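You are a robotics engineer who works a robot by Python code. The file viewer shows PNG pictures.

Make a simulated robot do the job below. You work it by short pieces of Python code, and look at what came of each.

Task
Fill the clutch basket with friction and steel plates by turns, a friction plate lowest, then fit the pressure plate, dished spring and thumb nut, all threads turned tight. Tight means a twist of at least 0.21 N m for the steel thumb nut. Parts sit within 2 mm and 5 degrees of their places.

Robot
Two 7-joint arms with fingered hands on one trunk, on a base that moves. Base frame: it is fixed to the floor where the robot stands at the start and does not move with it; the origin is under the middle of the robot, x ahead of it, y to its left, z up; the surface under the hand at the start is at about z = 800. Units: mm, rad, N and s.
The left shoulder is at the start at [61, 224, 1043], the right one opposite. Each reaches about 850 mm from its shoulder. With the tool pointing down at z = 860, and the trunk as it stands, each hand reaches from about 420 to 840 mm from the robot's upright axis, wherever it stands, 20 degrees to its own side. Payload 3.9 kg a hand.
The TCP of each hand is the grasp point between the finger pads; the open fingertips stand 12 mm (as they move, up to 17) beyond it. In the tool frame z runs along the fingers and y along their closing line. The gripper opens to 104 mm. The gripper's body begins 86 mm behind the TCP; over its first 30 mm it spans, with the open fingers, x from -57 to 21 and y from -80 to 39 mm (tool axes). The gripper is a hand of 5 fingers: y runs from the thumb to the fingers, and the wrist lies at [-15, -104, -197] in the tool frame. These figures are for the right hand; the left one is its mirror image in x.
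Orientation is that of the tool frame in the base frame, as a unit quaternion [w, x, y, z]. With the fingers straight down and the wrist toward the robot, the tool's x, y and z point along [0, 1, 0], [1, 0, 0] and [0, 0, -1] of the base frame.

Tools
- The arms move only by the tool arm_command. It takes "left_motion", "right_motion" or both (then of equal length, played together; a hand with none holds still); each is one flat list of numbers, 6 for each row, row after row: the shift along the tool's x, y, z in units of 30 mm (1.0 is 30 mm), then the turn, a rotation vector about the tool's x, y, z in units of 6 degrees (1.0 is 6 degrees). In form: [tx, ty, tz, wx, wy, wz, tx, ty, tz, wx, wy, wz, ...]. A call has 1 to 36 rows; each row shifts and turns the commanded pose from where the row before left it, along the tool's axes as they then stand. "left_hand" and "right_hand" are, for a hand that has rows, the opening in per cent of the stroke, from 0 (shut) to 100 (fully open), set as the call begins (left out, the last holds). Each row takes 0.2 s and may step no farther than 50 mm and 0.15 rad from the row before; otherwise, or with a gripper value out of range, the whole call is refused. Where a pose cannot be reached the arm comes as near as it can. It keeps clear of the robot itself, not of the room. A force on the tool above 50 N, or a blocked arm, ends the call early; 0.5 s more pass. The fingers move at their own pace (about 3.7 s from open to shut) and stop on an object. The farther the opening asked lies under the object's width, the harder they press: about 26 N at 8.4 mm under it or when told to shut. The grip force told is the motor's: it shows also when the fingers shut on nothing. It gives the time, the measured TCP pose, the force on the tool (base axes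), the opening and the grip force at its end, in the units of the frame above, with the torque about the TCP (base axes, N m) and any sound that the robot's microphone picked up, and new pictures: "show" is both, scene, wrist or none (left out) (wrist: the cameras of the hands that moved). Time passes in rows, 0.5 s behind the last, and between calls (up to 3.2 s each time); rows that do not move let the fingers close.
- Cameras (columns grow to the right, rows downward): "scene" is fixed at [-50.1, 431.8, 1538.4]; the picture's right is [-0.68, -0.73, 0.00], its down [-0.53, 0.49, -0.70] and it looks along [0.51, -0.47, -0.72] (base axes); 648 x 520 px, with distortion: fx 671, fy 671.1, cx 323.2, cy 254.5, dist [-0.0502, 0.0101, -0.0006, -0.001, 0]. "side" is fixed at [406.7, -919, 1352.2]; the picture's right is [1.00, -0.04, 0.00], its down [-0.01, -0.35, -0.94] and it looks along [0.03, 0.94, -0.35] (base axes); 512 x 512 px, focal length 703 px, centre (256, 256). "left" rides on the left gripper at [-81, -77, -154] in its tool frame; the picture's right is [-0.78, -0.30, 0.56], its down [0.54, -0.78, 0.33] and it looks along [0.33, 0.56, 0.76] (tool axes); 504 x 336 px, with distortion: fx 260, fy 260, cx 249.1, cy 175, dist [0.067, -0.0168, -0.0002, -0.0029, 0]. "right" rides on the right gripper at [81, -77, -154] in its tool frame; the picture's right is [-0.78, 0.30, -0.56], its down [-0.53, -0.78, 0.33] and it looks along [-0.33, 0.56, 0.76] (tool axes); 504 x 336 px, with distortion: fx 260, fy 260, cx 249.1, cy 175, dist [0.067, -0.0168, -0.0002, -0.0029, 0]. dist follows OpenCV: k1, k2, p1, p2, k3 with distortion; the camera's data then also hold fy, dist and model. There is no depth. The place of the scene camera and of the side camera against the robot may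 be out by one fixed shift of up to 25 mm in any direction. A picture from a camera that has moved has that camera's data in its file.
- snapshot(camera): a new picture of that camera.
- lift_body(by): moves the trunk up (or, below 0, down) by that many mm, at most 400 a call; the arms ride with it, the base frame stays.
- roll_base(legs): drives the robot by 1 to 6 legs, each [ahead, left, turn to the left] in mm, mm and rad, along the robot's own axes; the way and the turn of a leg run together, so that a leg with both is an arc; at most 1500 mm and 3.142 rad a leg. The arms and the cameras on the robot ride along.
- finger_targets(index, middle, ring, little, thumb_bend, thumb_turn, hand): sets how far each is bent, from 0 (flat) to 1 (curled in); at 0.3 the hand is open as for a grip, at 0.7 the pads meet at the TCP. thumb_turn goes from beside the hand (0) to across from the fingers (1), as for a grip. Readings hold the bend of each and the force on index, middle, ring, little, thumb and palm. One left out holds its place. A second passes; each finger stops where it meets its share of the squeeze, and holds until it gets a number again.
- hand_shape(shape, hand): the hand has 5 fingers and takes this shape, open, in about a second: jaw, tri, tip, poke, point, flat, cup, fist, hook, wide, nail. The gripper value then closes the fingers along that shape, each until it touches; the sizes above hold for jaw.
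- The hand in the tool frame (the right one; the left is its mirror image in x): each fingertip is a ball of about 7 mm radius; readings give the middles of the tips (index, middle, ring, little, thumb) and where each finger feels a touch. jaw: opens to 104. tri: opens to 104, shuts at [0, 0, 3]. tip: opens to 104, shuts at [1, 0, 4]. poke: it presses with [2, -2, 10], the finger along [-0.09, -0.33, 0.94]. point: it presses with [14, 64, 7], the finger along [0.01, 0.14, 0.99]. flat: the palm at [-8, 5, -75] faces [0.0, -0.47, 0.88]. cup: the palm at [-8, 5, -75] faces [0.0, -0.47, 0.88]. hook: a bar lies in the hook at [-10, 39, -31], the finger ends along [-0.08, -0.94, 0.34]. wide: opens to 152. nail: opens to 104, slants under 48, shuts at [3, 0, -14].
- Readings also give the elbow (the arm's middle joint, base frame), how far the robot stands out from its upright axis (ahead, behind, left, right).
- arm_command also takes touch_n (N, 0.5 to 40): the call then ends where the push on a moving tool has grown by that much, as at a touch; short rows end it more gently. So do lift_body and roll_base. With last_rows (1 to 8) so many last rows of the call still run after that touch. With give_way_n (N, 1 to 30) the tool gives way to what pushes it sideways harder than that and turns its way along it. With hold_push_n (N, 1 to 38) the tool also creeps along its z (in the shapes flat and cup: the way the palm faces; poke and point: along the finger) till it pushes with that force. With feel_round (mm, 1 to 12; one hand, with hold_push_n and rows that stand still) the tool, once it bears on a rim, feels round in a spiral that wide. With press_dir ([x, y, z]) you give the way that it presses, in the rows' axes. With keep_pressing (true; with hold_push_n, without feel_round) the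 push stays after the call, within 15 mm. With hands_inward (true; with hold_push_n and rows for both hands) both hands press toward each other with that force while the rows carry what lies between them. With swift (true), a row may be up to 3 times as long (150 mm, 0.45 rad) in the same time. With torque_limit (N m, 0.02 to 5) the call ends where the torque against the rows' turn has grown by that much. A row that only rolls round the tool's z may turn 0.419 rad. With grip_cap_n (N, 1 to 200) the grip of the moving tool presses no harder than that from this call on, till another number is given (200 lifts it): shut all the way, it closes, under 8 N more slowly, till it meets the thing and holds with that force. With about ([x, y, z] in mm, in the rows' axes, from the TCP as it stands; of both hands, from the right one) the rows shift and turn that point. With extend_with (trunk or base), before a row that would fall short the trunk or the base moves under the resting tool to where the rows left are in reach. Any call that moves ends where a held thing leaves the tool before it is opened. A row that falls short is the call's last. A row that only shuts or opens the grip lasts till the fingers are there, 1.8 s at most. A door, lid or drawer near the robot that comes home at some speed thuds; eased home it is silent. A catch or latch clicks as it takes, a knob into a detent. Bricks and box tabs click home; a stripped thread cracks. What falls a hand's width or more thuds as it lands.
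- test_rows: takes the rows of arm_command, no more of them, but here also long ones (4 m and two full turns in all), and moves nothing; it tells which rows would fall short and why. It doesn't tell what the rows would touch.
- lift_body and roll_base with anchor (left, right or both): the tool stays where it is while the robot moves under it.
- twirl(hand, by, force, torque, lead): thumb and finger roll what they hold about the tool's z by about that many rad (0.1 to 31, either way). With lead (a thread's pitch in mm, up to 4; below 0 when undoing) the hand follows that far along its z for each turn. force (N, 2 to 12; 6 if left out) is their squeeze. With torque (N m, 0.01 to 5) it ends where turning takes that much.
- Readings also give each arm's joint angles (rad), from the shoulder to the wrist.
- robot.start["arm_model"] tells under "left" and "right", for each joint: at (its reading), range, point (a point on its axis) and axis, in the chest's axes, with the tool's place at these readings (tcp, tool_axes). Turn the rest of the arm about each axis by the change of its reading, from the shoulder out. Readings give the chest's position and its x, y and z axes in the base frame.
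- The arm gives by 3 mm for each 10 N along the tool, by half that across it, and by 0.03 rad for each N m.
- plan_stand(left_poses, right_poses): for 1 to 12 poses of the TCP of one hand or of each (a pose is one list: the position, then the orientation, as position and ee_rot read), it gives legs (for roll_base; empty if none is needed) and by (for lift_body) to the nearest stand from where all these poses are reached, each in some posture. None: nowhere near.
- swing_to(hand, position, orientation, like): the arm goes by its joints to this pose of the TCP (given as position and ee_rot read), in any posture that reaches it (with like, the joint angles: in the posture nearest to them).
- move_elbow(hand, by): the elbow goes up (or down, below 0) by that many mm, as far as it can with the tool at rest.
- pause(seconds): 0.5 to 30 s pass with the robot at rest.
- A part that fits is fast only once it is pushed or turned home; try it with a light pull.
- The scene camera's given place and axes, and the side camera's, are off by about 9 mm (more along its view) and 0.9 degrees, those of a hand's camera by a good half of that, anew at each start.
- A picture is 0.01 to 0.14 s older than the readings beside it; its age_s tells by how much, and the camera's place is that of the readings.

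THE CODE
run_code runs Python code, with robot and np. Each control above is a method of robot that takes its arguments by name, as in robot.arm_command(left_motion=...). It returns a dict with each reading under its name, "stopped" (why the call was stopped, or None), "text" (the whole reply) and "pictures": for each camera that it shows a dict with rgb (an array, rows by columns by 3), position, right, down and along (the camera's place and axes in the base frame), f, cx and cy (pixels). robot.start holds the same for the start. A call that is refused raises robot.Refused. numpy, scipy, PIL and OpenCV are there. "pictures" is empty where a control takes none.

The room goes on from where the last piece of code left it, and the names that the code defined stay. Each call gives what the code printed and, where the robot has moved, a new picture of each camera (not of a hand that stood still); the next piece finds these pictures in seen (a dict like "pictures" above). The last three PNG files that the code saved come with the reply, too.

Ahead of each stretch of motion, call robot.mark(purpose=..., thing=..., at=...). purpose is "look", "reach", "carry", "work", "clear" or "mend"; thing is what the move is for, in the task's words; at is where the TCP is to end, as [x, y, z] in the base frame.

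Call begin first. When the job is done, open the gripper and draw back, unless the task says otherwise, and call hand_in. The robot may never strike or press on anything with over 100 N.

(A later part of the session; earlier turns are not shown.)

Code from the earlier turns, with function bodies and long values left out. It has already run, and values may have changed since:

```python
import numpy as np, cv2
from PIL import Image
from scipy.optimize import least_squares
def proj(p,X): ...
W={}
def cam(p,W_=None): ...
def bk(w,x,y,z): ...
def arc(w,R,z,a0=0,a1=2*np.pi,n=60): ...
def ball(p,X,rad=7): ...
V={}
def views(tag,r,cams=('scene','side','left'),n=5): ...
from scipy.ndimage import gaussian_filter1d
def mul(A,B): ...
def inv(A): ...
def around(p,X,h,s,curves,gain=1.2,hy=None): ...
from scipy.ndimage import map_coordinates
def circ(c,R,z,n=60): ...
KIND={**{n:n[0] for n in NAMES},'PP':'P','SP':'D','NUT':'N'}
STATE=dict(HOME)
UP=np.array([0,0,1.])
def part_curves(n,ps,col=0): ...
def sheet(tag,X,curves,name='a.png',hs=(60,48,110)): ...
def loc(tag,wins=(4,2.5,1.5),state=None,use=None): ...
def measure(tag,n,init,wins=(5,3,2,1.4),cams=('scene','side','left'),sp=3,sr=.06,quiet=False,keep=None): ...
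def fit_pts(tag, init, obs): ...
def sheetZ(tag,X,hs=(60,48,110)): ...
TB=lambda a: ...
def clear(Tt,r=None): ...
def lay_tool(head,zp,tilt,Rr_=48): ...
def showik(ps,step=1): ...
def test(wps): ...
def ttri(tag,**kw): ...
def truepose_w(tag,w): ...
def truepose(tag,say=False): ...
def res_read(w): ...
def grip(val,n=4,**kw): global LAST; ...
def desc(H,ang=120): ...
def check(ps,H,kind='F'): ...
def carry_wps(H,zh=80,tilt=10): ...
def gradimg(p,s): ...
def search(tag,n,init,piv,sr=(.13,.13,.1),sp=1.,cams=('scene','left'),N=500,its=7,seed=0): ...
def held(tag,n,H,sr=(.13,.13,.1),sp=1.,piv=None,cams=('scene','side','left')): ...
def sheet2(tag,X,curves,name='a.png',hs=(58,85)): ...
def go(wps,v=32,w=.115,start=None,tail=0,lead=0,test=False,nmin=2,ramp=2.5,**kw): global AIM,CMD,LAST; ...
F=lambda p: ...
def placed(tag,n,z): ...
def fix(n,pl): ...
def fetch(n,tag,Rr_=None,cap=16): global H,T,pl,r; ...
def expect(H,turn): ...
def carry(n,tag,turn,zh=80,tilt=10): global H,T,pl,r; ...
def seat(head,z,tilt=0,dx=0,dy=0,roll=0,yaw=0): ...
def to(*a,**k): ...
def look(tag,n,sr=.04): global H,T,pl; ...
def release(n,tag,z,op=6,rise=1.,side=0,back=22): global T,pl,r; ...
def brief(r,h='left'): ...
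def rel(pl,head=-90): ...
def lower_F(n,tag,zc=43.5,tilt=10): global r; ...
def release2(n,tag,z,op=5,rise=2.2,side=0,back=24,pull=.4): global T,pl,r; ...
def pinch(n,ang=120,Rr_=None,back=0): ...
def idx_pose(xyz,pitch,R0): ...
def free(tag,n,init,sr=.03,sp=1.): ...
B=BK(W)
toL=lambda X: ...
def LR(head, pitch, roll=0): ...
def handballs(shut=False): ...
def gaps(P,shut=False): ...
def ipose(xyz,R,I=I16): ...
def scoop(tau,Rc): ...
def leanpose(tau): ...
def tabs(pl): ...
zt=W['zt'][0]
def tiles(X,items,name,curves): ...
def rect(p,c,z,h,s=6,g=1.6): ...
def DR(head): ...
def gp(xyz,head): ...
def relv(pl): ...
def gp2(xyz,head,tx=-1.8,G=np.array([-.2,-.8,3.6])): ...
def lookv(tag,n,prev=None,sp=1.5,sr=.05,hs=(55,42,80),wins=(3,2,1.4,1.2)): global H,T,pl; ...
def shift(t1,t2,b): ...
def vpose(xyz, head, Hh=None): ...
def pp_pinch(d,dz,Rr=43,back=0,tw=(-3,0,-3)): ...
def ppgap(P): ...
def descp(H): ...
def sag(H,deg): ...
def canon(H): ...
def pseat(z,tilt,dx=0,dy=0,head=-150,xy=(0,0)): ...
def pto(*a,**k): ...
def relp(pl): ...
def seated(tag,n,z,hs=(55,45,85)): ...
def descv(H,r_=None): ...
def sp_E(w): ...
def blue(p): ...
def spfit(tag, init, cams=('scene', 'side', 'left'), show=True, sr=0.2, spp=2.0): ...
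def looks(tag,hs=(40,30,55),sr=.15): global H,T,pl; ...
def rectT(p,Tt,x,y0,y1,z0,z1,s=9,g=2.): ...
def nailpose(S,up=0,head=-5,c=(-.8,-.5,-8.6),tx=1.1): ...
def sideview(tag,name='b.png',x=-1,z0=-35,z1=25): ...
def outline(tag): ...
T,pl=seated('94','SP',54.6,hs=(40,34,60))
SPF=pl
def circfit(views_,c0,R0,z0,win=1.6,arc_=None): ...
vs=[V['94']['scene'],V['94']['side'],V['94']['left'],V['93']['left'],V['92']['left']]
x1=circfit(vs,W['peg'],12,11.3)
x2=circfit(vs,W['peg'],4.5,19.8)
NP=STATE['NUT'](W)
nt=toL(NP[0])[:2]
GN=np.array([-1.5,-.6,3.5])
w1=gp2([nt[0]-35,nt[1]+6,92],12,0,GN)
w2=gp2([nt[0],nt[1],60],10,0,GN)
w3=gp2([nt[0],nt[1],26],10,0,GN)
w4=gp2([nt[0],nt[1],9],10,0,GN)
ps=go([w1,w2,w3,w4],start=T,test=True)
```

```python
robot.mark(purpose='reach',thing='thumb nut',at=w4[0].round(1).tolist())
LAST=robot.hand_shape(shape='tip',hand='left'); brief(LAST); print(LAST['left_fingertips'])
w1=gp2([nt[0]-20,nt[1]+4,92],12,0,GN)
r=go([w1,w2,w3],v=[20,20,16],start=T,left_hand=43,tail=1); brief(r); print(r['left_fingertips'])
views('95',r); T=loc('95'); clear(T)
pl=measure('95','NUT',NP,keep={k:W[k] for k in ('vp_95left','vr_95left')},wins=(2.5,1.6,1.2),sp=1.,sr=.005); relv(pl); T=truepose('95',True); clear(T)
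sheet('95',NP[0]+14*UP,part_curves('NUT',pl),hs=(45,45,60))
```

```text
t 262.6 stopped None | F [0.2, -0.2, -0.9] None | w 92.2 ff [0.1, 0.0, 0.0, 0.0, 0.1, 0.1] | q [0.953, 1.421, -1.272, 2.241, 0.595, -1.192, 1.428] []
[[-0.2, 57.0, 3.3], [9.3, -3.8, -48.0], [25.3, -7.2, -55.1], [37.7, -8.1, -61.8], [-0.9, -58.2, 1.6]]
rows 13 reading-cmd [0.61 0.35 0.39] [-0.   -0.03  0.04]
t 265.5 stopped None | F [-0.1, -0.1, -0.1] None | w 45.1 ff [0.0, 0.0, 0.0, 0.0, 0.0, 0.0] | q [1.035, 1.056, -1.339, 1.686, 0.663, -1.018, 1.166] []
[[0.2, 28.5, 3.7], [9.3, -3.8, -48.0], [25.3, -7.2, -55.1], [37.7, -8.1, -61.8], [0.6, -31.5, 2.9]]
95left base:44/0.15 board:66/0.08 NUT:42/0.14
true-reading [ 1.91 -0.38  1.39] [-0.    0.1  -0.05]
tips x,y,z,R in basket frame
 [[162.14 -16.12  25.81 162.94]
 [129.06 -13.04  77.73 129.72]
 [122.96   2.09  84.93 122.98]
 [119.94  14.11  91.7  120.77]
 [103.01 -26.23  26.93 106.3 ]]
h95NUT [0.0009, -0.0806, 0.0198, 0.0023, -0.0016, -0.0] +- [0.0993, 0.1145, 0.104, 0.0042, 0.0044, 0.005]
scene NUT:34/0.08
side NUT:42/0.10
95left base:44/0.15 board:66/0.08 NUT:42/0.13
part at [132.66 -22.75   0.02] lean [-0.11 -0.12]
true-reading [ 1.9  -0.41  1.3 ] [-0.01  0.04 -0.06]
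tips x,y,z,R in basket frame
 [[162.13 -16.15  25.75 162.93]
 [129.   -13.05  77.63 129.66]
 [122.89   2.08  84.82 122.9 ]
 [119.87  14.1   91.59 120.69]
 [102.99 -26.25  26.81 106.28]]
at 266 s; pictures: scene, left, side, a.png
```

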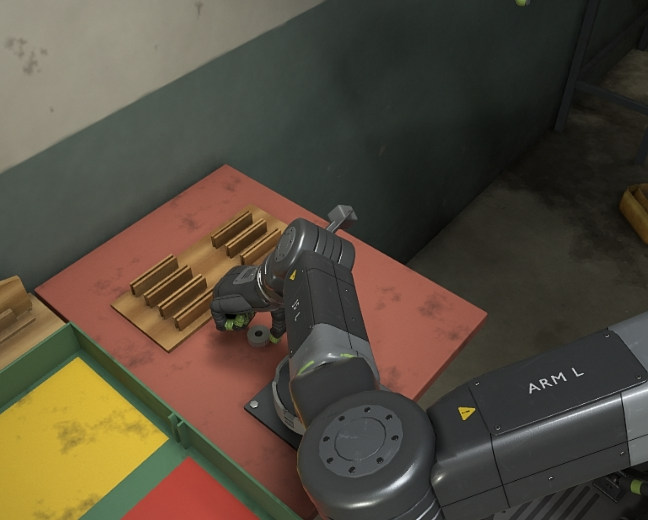

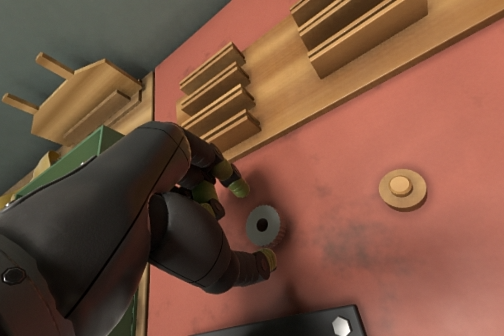

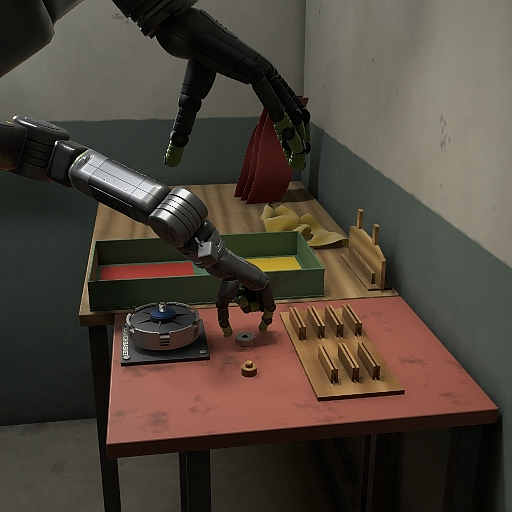

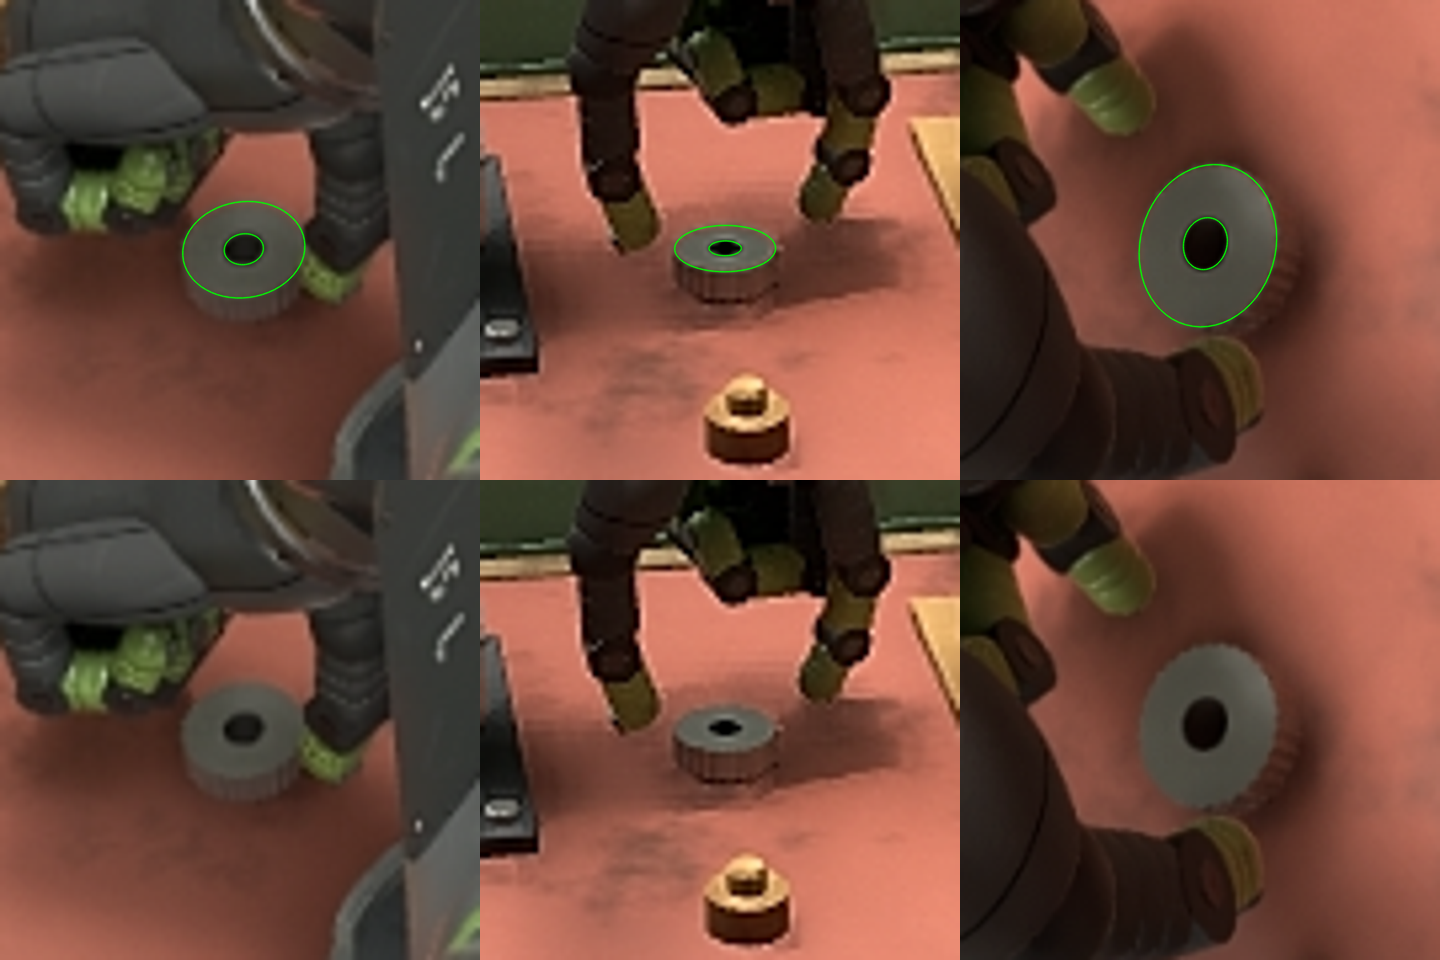

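```python
Q=np.array(LAST['left_fingertips'])[[0,4]]@T[1].T+T[0]
ims=[]
for c,h in (('scene',50),('side',45),('left',60)):
    p=V['95'][c]
    try:
        cv=[(ball(p,q,6.5),0) for q in Q]
    except Exception as e:
        print(e); break
    ims.append(cv2.resize(around(p,NP[0]+20*UP,h,300/h,cv,gain=1.6)[0],(600,600)))
if len(ims)==3: Image.fromarray(np.hstack(ims)).save('a.png')
```

```text
at 266 s; pictures: a.png
```

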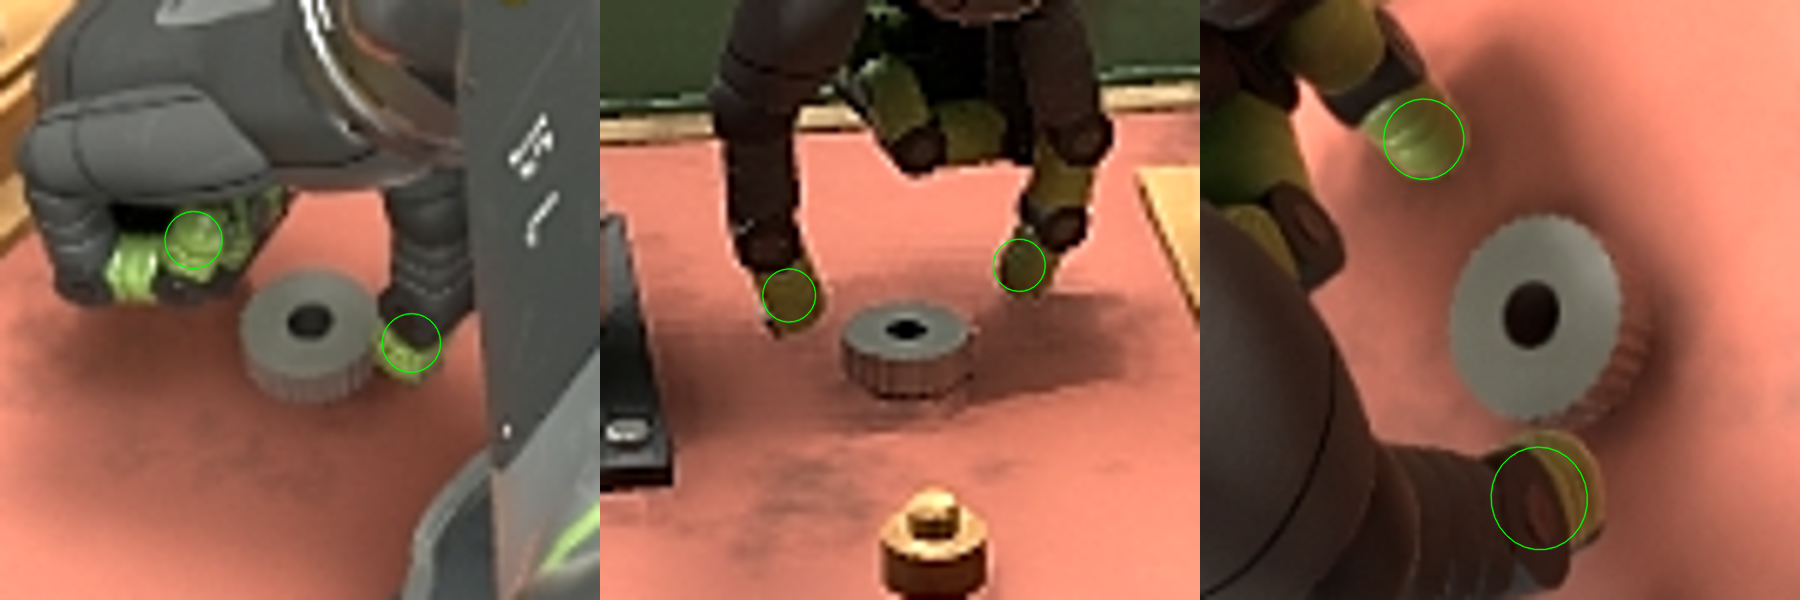

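```python
GN=np.array([-.8,-1.1,3.4])
w4=gp2([nt[0],nt[1],8.9],10,-1.0,GN)
r=go([w4],v=9,start=T,left_hand=38); brief(r)
r=grip(0,3,grip_cap_n=8); brief(r); print(r['left_fingertips']); print([ (k,v) for k,v in r.items() if 'touch' in k])
views('96',r); T=loc('96')
pl=measure('96','NUT',NP,keep={k:W[k] for k in ('vp_96left','vr_96left')},wins=(2.5,1.6,1.2),sp=1.5,sr=.03); relv(pl); T=truepose('96',True); clear(T)
H=mul(inv(T),pl); descv(H)
sheet('96',NP[0]+8*UP,part_curves('NUT',pl),hs=(45,35,50))
```

```text
rows 4 reading-cmd [0.23 0.67 2.14] [-0.16  0.    0.05]
t 266.8 stopped None | F [0.4, 0.3, 4.0] None | w 38.7 ff [0.0, 0.1, 0.0, 0.1, 4.5, 0.0] | q [0.993, 1.049, -1.34, 1.672, 0.602, -0.974, 1.208] []
t 268.8 stopped None | F [-2.0, -0.4, 5.9] [-1.33, -0.11, 5.69] | w 25.2 ff [7.0, 0.0, 0.1, 0.1, 13.2, 0.1] | q [0.995, 1.047, -1.34, 1.67, 0.611, -0.974, 1.203] []
[[0.2, 17.2, 4.4], [8.1, -2.2, -56.5], [24.8, -6.3, -63.5], [36.3, -6.9, -69.2], [1.1, -23.6, 3.7]]
[('left_touch', [[0.1, 12.5, 4.6], None, None, None, [-1.2, -22.8, 6.6]])]
96left base:17/0.16 board:65/0.09 NUT:11/1.16
true-reading [ 1.72 -0.14  1.05] [-0.08  0.07 -0.04]
h96NUT [-2.4405, -0.9066, 0.2999, 0.0162, -0.0232, 0.0] +- [0.2077, 0.1778, 0.1248, 0.0085, 0.013, 0.03]
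scene NUT:15/0.05
side NUT:31/0.11
96left base:23/0.08 board:65/0.07 NUT:26/0.14
part at [130.14 -23.27   0.3 ] lean [-1.43 -0.76]
true-reading [1.8  0.01 0.77] [-0.06 -0.   -0.02]
tips x,y,z,R in basket frame
 [[149.22 -18.52   8.94 150.36]
 [127.97 -13.99  69.57 128.73]
 [120.93   1.75  76.45 120.94]
 [118.26  12.98  82.09 118.97]
 [108.88 -24.75   9.14 111.66]]
origin in tool [-1.11 -2.53 12.81] axis lean (deg x,y) [0.74 0.85]
tips: height [8.1  9.39] radial vec [[1.4, 19.8], [2.3, -20.9]] R [19.9  21.07]
at 269 s; pictures: scene, left, side, a.png
```

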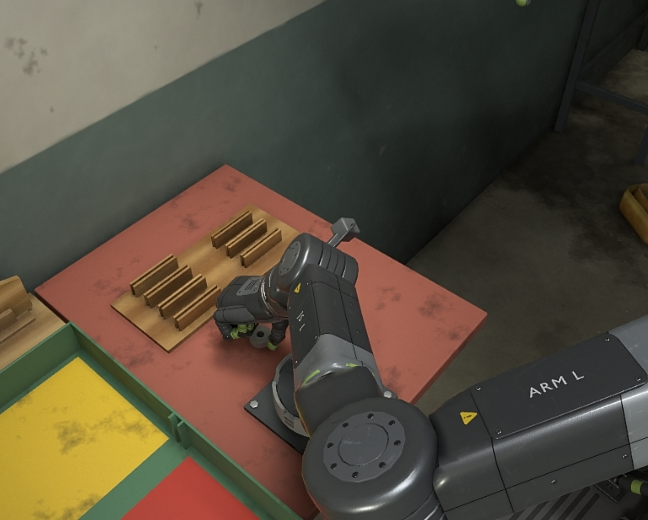

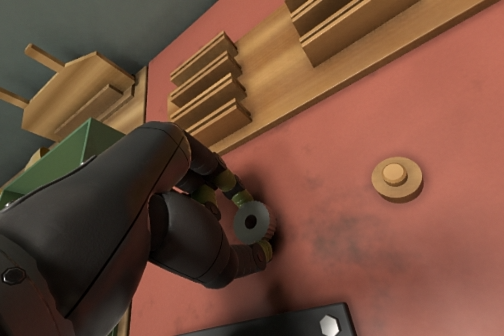

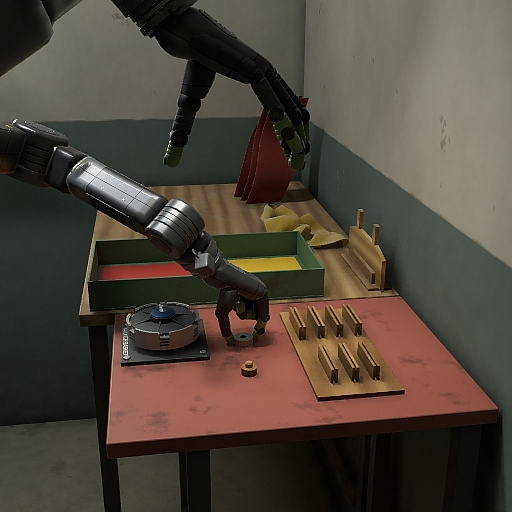

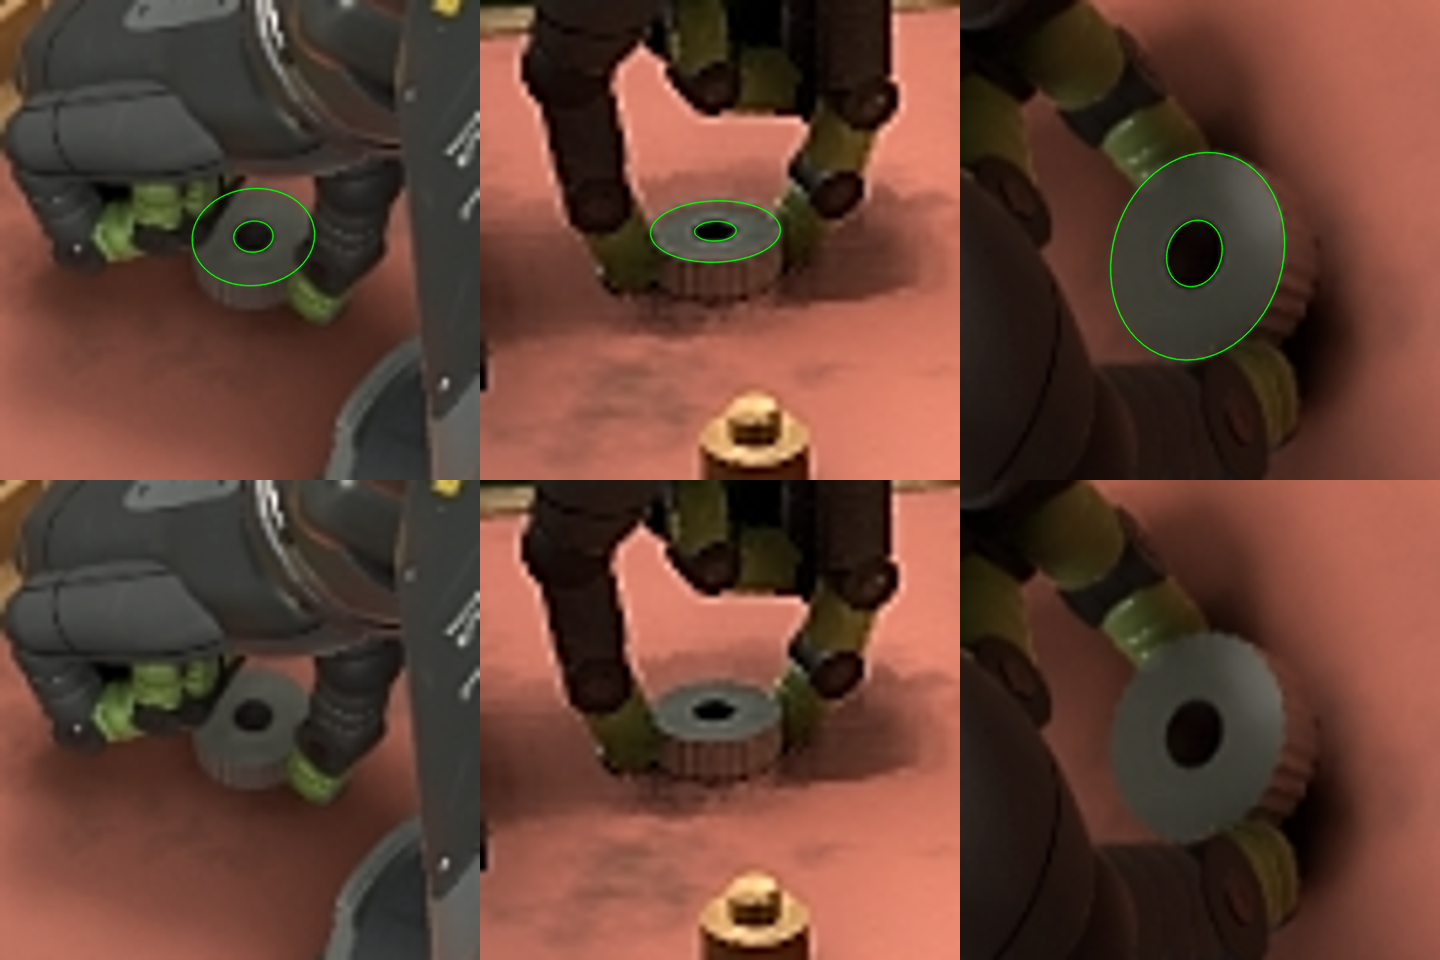

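```python
NUT0=STATE.pop('NUT')
tgt=vpose([0,0,72],15)
robot.mark(purpose='carry',thing='thumb nut',at=tgt[0].round(1).tolist())
r=go([(T[0]+22*UP,T[1])],v=8,start=T); brief(r); print(r['left_fingertips'],r['left_touch'])
lookv('97','NUT',hs=(45,35,50))
```

```text
rows 6 reading-cmd [0.72 0.2  1.64] [-0.25  0.07  0.05]
t 270.4 stopped None | F [0.4, -0.5, -0.5] None | w 25.1 ff [8.0, 0.0, 0.0, 0.0, 8.1, 0.1] | q [1.019, 1.068, -1.321, 1.712, 0.637, -1.016, 1.185] []
[[0.2, 17.2, 4.4], [8.2, -2.6, -57.4], [24.2, -5.3, -65.9], [37.4, -5.0, -71.0], [-0.1, -24.0, 2.8]] [[-0.1, 13.0, 4.2], None, None, None, [0.2, -18.7, 3.1]]
t 270.4 stopped None | F [0.4, -0.5, -0.5] None | w 25.1 ff [8.0, 0.0, 0.0, 0.0, 8.1, 0.1] | q [1.019, 1.068, -1.321, 1.712, 0.637, -1.016, 1.185] []
97left base:27/0.15 board:69/0.07
true-reading [ 1.08 -0.75 -1.36] [ 0.15 -0.04 -0.02]
h97NUT [0.4762, -0.1407, -0.0272, 0.0043, 0.0114, 0.0003] +- [0.2282, 0.1811, 0.1261, 0.0091, 0.0156, 0.05]
scene NUT:17/0.03
side NUT:30/0.15
97left base:27/0.15 board:70/0.07 NUT:26/0.16
true-reading [ 1.06 -0.7  -1.51] [ 0.14 -0.11 -0.03]
origin in tool [-1.44 -2.12 12.7 ] axis lean (deg x,y) [1.2  0.24]
tips: height [8.18 9.96] radial vec [[1.8, 19.4], [1.5, -21.8]] R [19.44 21.89]
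part at [131.07 -23.94  20.02] lean [-1.04 -1.29]
at 270 s; pictures: scene, left, side, a.png
```

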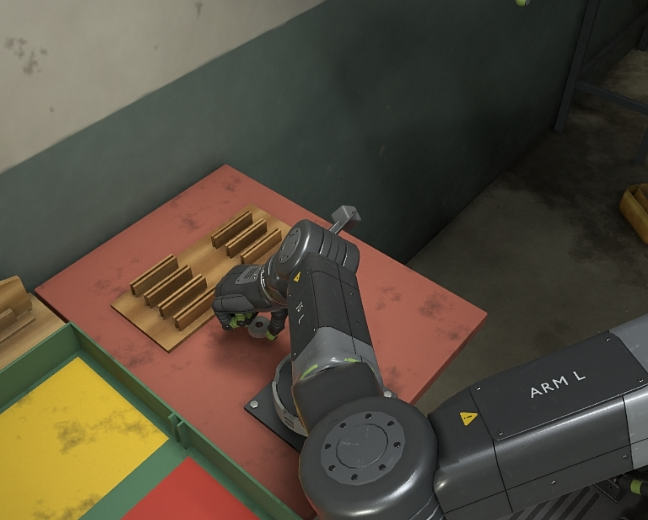

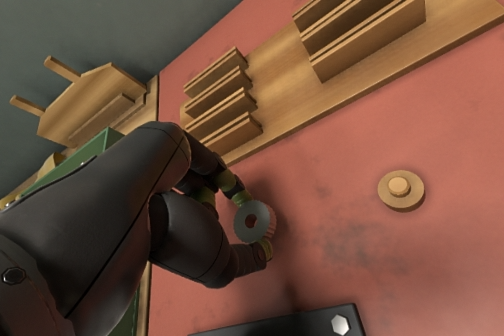

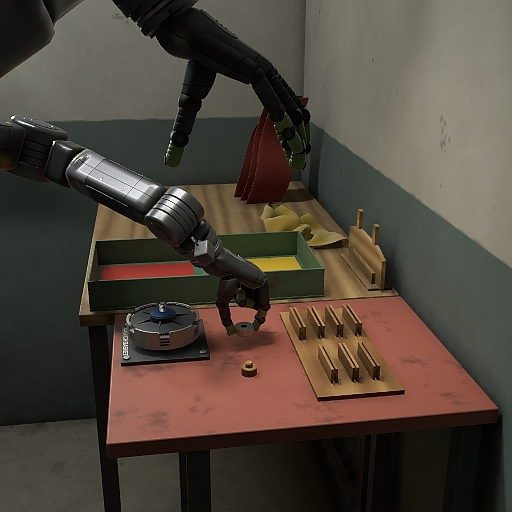

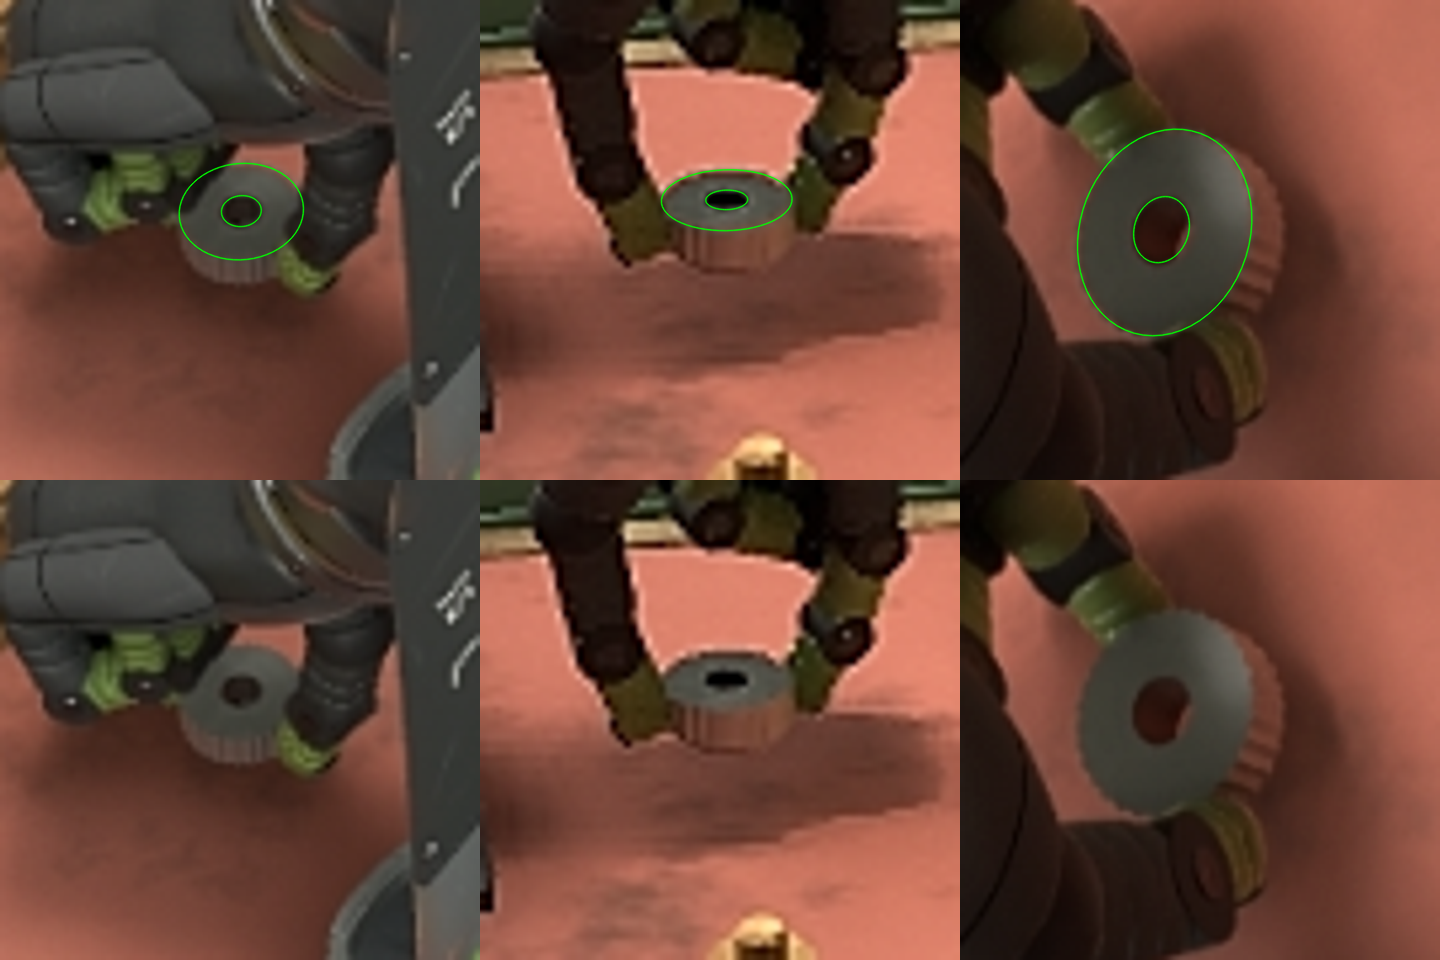

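```python
wps=[vpose([122,-22,70],11),vpose([90,-16,88],12),vpose([14,-2,88],15),vpose([0,0,80],15)]
r=go(wps,v=[20,24,24,10],start=T); brief(r); print(r['left_fingertips'],r['left_touch'])
lookv('98','NUT',hs=(45,35,55))
```

```text
rows 12 reading-cmd [0.6  1.29 0.94] [-0.38  0.08  0.02]
t 273.2 stopped None | F [0.7, 0.6, -0.6] None | w 25.2 ff [8.3, 0.1, 0.0, 0.0, 8.2, 0.0] | q [0.946, 1.449, -1.264, 2.243, 0.651, -1.155, 1.408] []
[[0.2, 17.2, 4.4], [8.2, -2.6, -57.4], [24.2, -5.3, -65.9], [37.4, -5.0, -71.0], [1.1, -22.8, 3.4]] [[0.0, 12.9, 3.1], None, None, None, [0.5, -18.7, 2.7]]
t 273.2 stopped None | F [0.7, 0.6, -0.6] None | w 25.2 ff [8.3, 0.1, 0.0, 0.0, 8.2, 0.0] | q [0.946, 1.449, -1.264, 2.243, 0.651, -1.155, 1.408] []
98left basket:120/0.13 base:53/0.24 board:79/0.06 F1:19/0.27 PP:29/0.19 SP:4/0.09
true-reading [ 0.71 -0.28 -0.67] [ 0.08 -0.2  -0.11]
h98NUT [-0.5007, 0.4672, 0.4624, 0.0136, 0.0159, -0.0] +- [0.2049, 0.1912, 0.1221, 0.0081, 0.0128, 0.05]
scene NUT:9/0.09
side NUT:30/0.11
98left basket:125/0.13 base:52/0.23 board:79/0.06 F1:19/0.28 PP:28/0.20 SP:4/0.10 NUT:24/0.15
true-reading [ 0.72 -0.29 -0.68] [ 0.09 -0.2  -0.11]
origin in tool [-0.82 -2.41 12.21] axis lean (deg x,y) [ 2.26 -0.32]
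tips: height [7.88 8.62] radial vec [[1.3, 19.6], [2.3, -20.4]] R [19.62 20.56]
part at [-0.68  1.96 80.7 ] lean [ 0.75 -0.69]
at 273 s; pictures: scene, left, side, a.png
```

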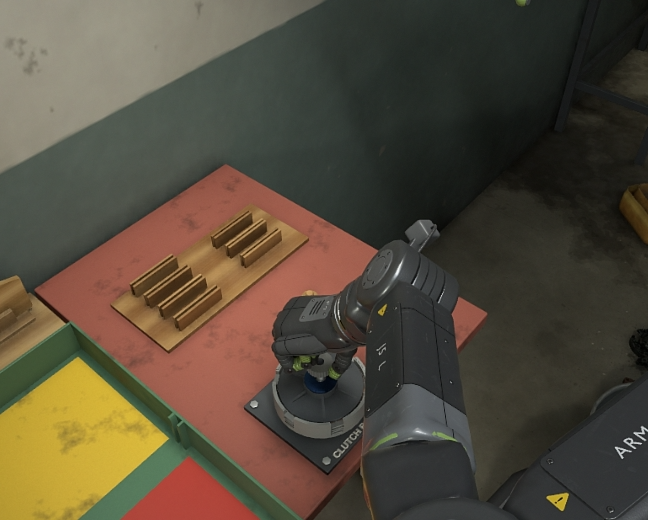

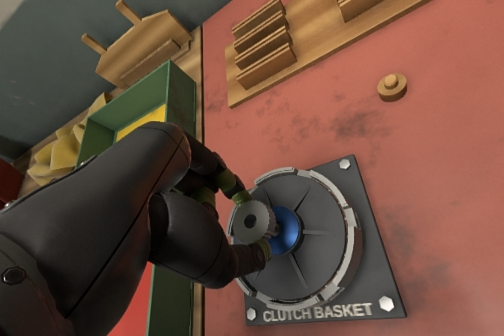

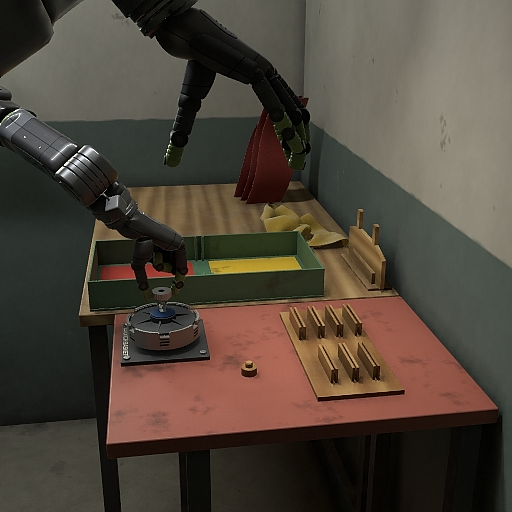

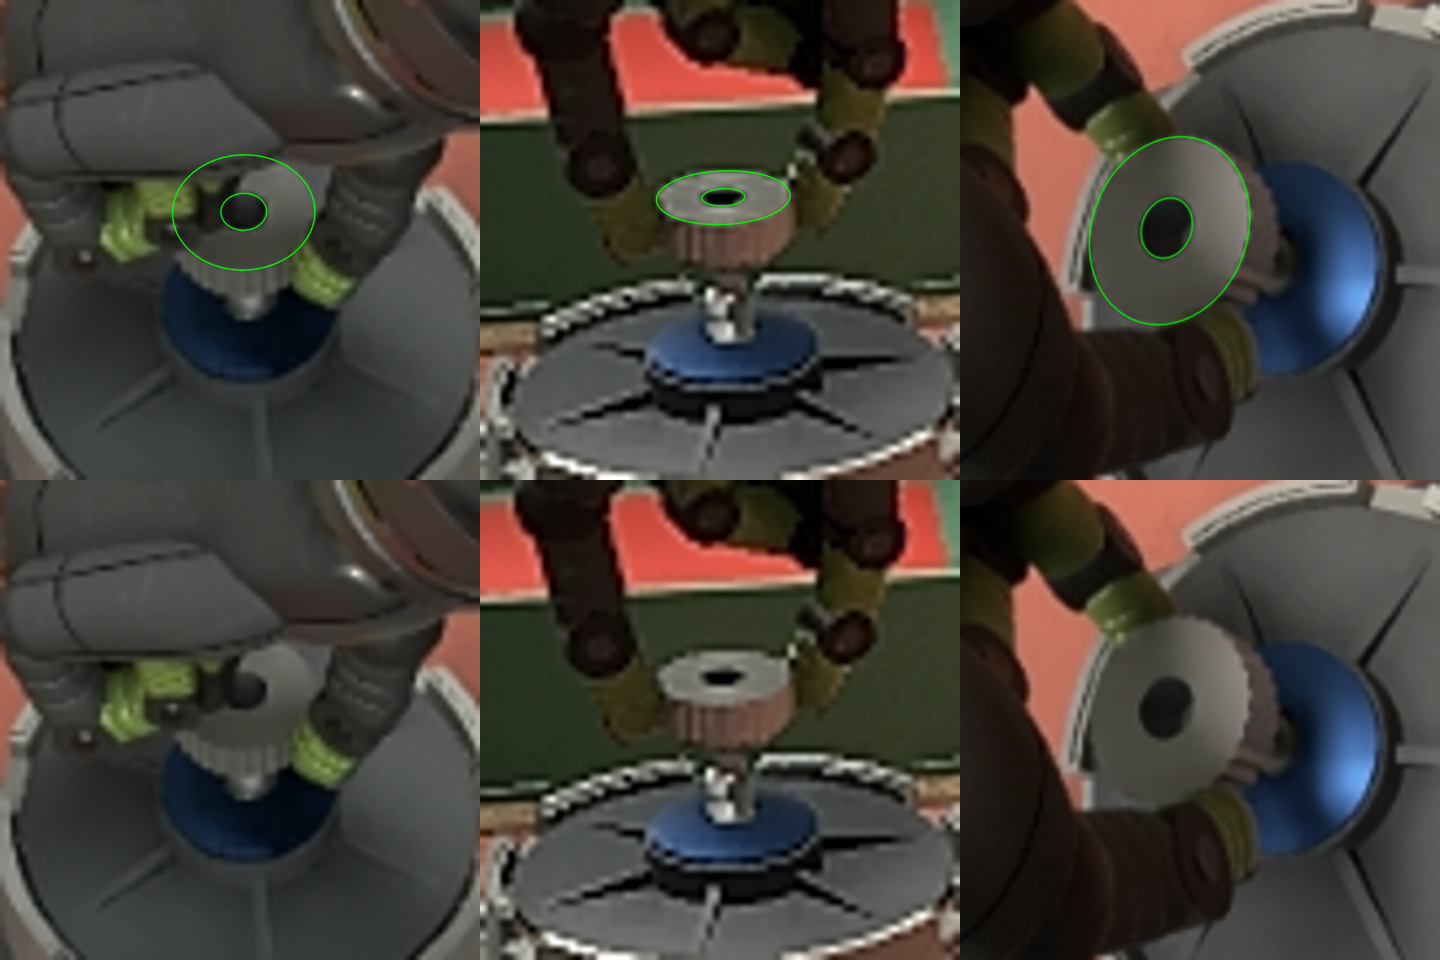

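```python
X=bk(W,0,0,65)
cv=[(circ([0,0],5,z)@B[1].T+B[0],i) for i,z in enumerate((72.8,59.5))]
tiles(X,[(V['94']['scene'],22,1.3),(V['94']['side'],22,1.3),(V['94']['left'],25,1.3)],'a.png',cv)
print({k:W[k] for k in W if k in('stud','bas','basd','hub','spd','ppd','pp')})
```

```text
{'bas': array([298.67, 138.19,   0.12]), 'basd': array([69.85,  6.47, 59.93, 11.17]), 'pp': array([332.16, -18.65,  12.87]), 'stud': array([72.83]), 'hub': array([33.82, 38.75, 38.12,  9.19,  0.52]), 'ppd': array([53.18,  2.79, 20.49,  6.49]), 'spd': array([19.94, 12.9 ,  6.5 , 15.  ])}
at 273 s; pictures: a.png
```

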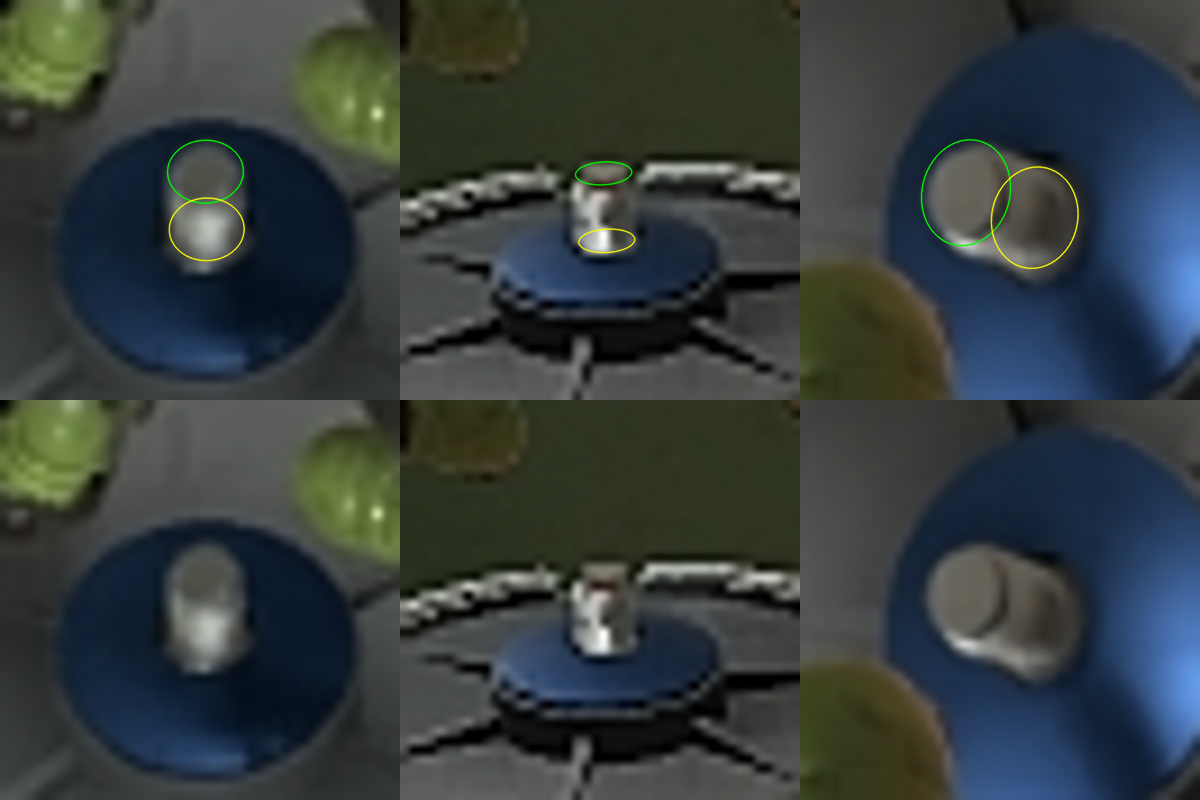

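```python
def npose(xyz,R): return bk(W,*xyz)-R@H[0],R
r=go([npose([-.2,0,76],T[1]),npose([-.2,0,64],T[1])],v=[2.5,1.5],start=T,touch_n=2.5,ramp=1.5); brief(r); print(r['text'][:1500])
lookv('99','NUT',hs=(45,35,55))
```

```text
rows 12 reading-cmd [-0.69  0.49  2.66] [-0.44 -0.02  0.02]
t 276.4 stopped stopped in row 12 (left hand): the force on the tool changed by as much as was asked; the commanded pose now lies on the row's line, as far along as the tool got | F [0.6, 0.8, 1.3] None | w 25.5 ff [8.3, 0.0, 0.0, 0.1, 8.2, 0.1] | q [0.916, 1.428, -1.279, 2.224, 0.606, -1.138, 1.435] []
clock: 276.4
left_position: [298.3, 139.7, 878.0]
left_ee_rot: [0.009, 0.559, 0.829, -0.01]
left_wrist_force: [0.6, 0.8, 1.3]
left_ft_torque: [-0.01, 0.01, 0.01]
left_gripper_width: 25.5
left_finger_force: 8.2
left_shape: tip
left_bend: [0.61, 1.0, 1.0, 1.0, 0.59, 1.0]
left_finger forces: [8.3, 0.0, 0.0, 0.1, 8.2, 0.1]
left_fingertips: [[0.3, 17.5, 4.4], [8.2, -2.6, -57.4], [24.2, -5.3, -65.9], [37.4, -5.0, -71.0], [1.1, -22.8, 3.4]]
left_touch: [[0.2, 13.2, 4.6], -, -, -, [0.9, -17.7, 3.1]]
left_joint angles: [0.916, 1.428, -1.279, 2.224, 0.606, -1.138, 1.435]
left_elbow: [-16.1, 319.2, 1156.4]
right_position: [413.4, -242.3, 1197.9]
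right_ee_rot: [0.0, 0.706, 0.708, 0.001]
right_wrist_force: [-0.3, 0.1, 0.6]
right_ft_torque: [-0.01, -0.01, 0.0]
right_gripper_width: 103.6
right_finger_force: 0.0
right_shape: jaw
right_bend: [0.3, 0.3, 0.3, 0.3, 0.3, 0.97]
right_finger forces: [0.0, 0.1, 0.1, 0.0, 0.0, 0.0]
right_fingertips: [[6.3, 58.6, 2.6], [-10.9, 58.8, 3.6], [-28.1, 58.9, 0.0], [-42.8, 57.3, -19.2], [0.8, -58.7, 1.6]]
right_joint angles: [1.957, 0.332, -1.395, 1.588, -1.843, 1.653, -1.918]
right_elbow: [223.6, -538.2, 1308.7]
left joints allow a turn about the tool's z of: [0.698, -1.745]
trunk travel left (down, up): [-308.0, 83.0]
robot x, y, heading: [-91.7, -229.0, -0.0]
stands out: [579.0, 363.0, 616.0, 375.0]
chest position: [-109.5, -224.1, 1194.3]
chest axes: [[0.9996, 0.002, -0.0274], [-0.002, 1.0, -0.0016], [0.0274, 0.0017, 0.9996]]
stopped in row 12 (left hand
t 276.4 stopped stopped in row 12 (left hand): the force on the tool changed by as much as was asked; the commanded pose now lies on the row's line, as far along as the tool got | F [0.6, 0.8, 1.3] None | w 25.5 ff [8.3, 0.0, 0.0, 0.1, 8.2, 0.1] | q [0.916, 1.428, -1.279, 2.224, 0.606, -1.138, 1.435] []
99left basket:123/0.13 base:52/0.21 board:74/0.07 F1:18/0.26 PP:25/0.17 SP:1/0.04
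true-reading [ 1.73  0.41 -0.64] [ 0.13 -0.1  -0.16]
h99NUT [0.3587, -0.1731, 0.4735, -0.0138, -0.0159, 0.0] +- [0.1993, 0.1894, 0.1297, 0.008, 0.0124, 0.05]
scene NUT:6/0.07
side NUT:30/0.10
99left basket:125/0.14 base:51/0.20 board:74/0.07 F1:18/0.26 PP:24/0.17 SP:1/0.03 NUT:26/0.11
true-reading [ 1.73  0.41 -0.65] [ 0.13 -0.1  -0.16]
origin in tool [-1.13 -2.15 11.74] axis lean (deg x,y) [1.18 0.23]
tips: height [7.23 8.37] radial vec [[1.6, 19.7], [2.4, -20.6]] R [19.74 20.75]
part at [-0.18 -0.2  66.22] lean [-0.06  0.23]
at 276 s; pictures: scene, left, side, a.png
```

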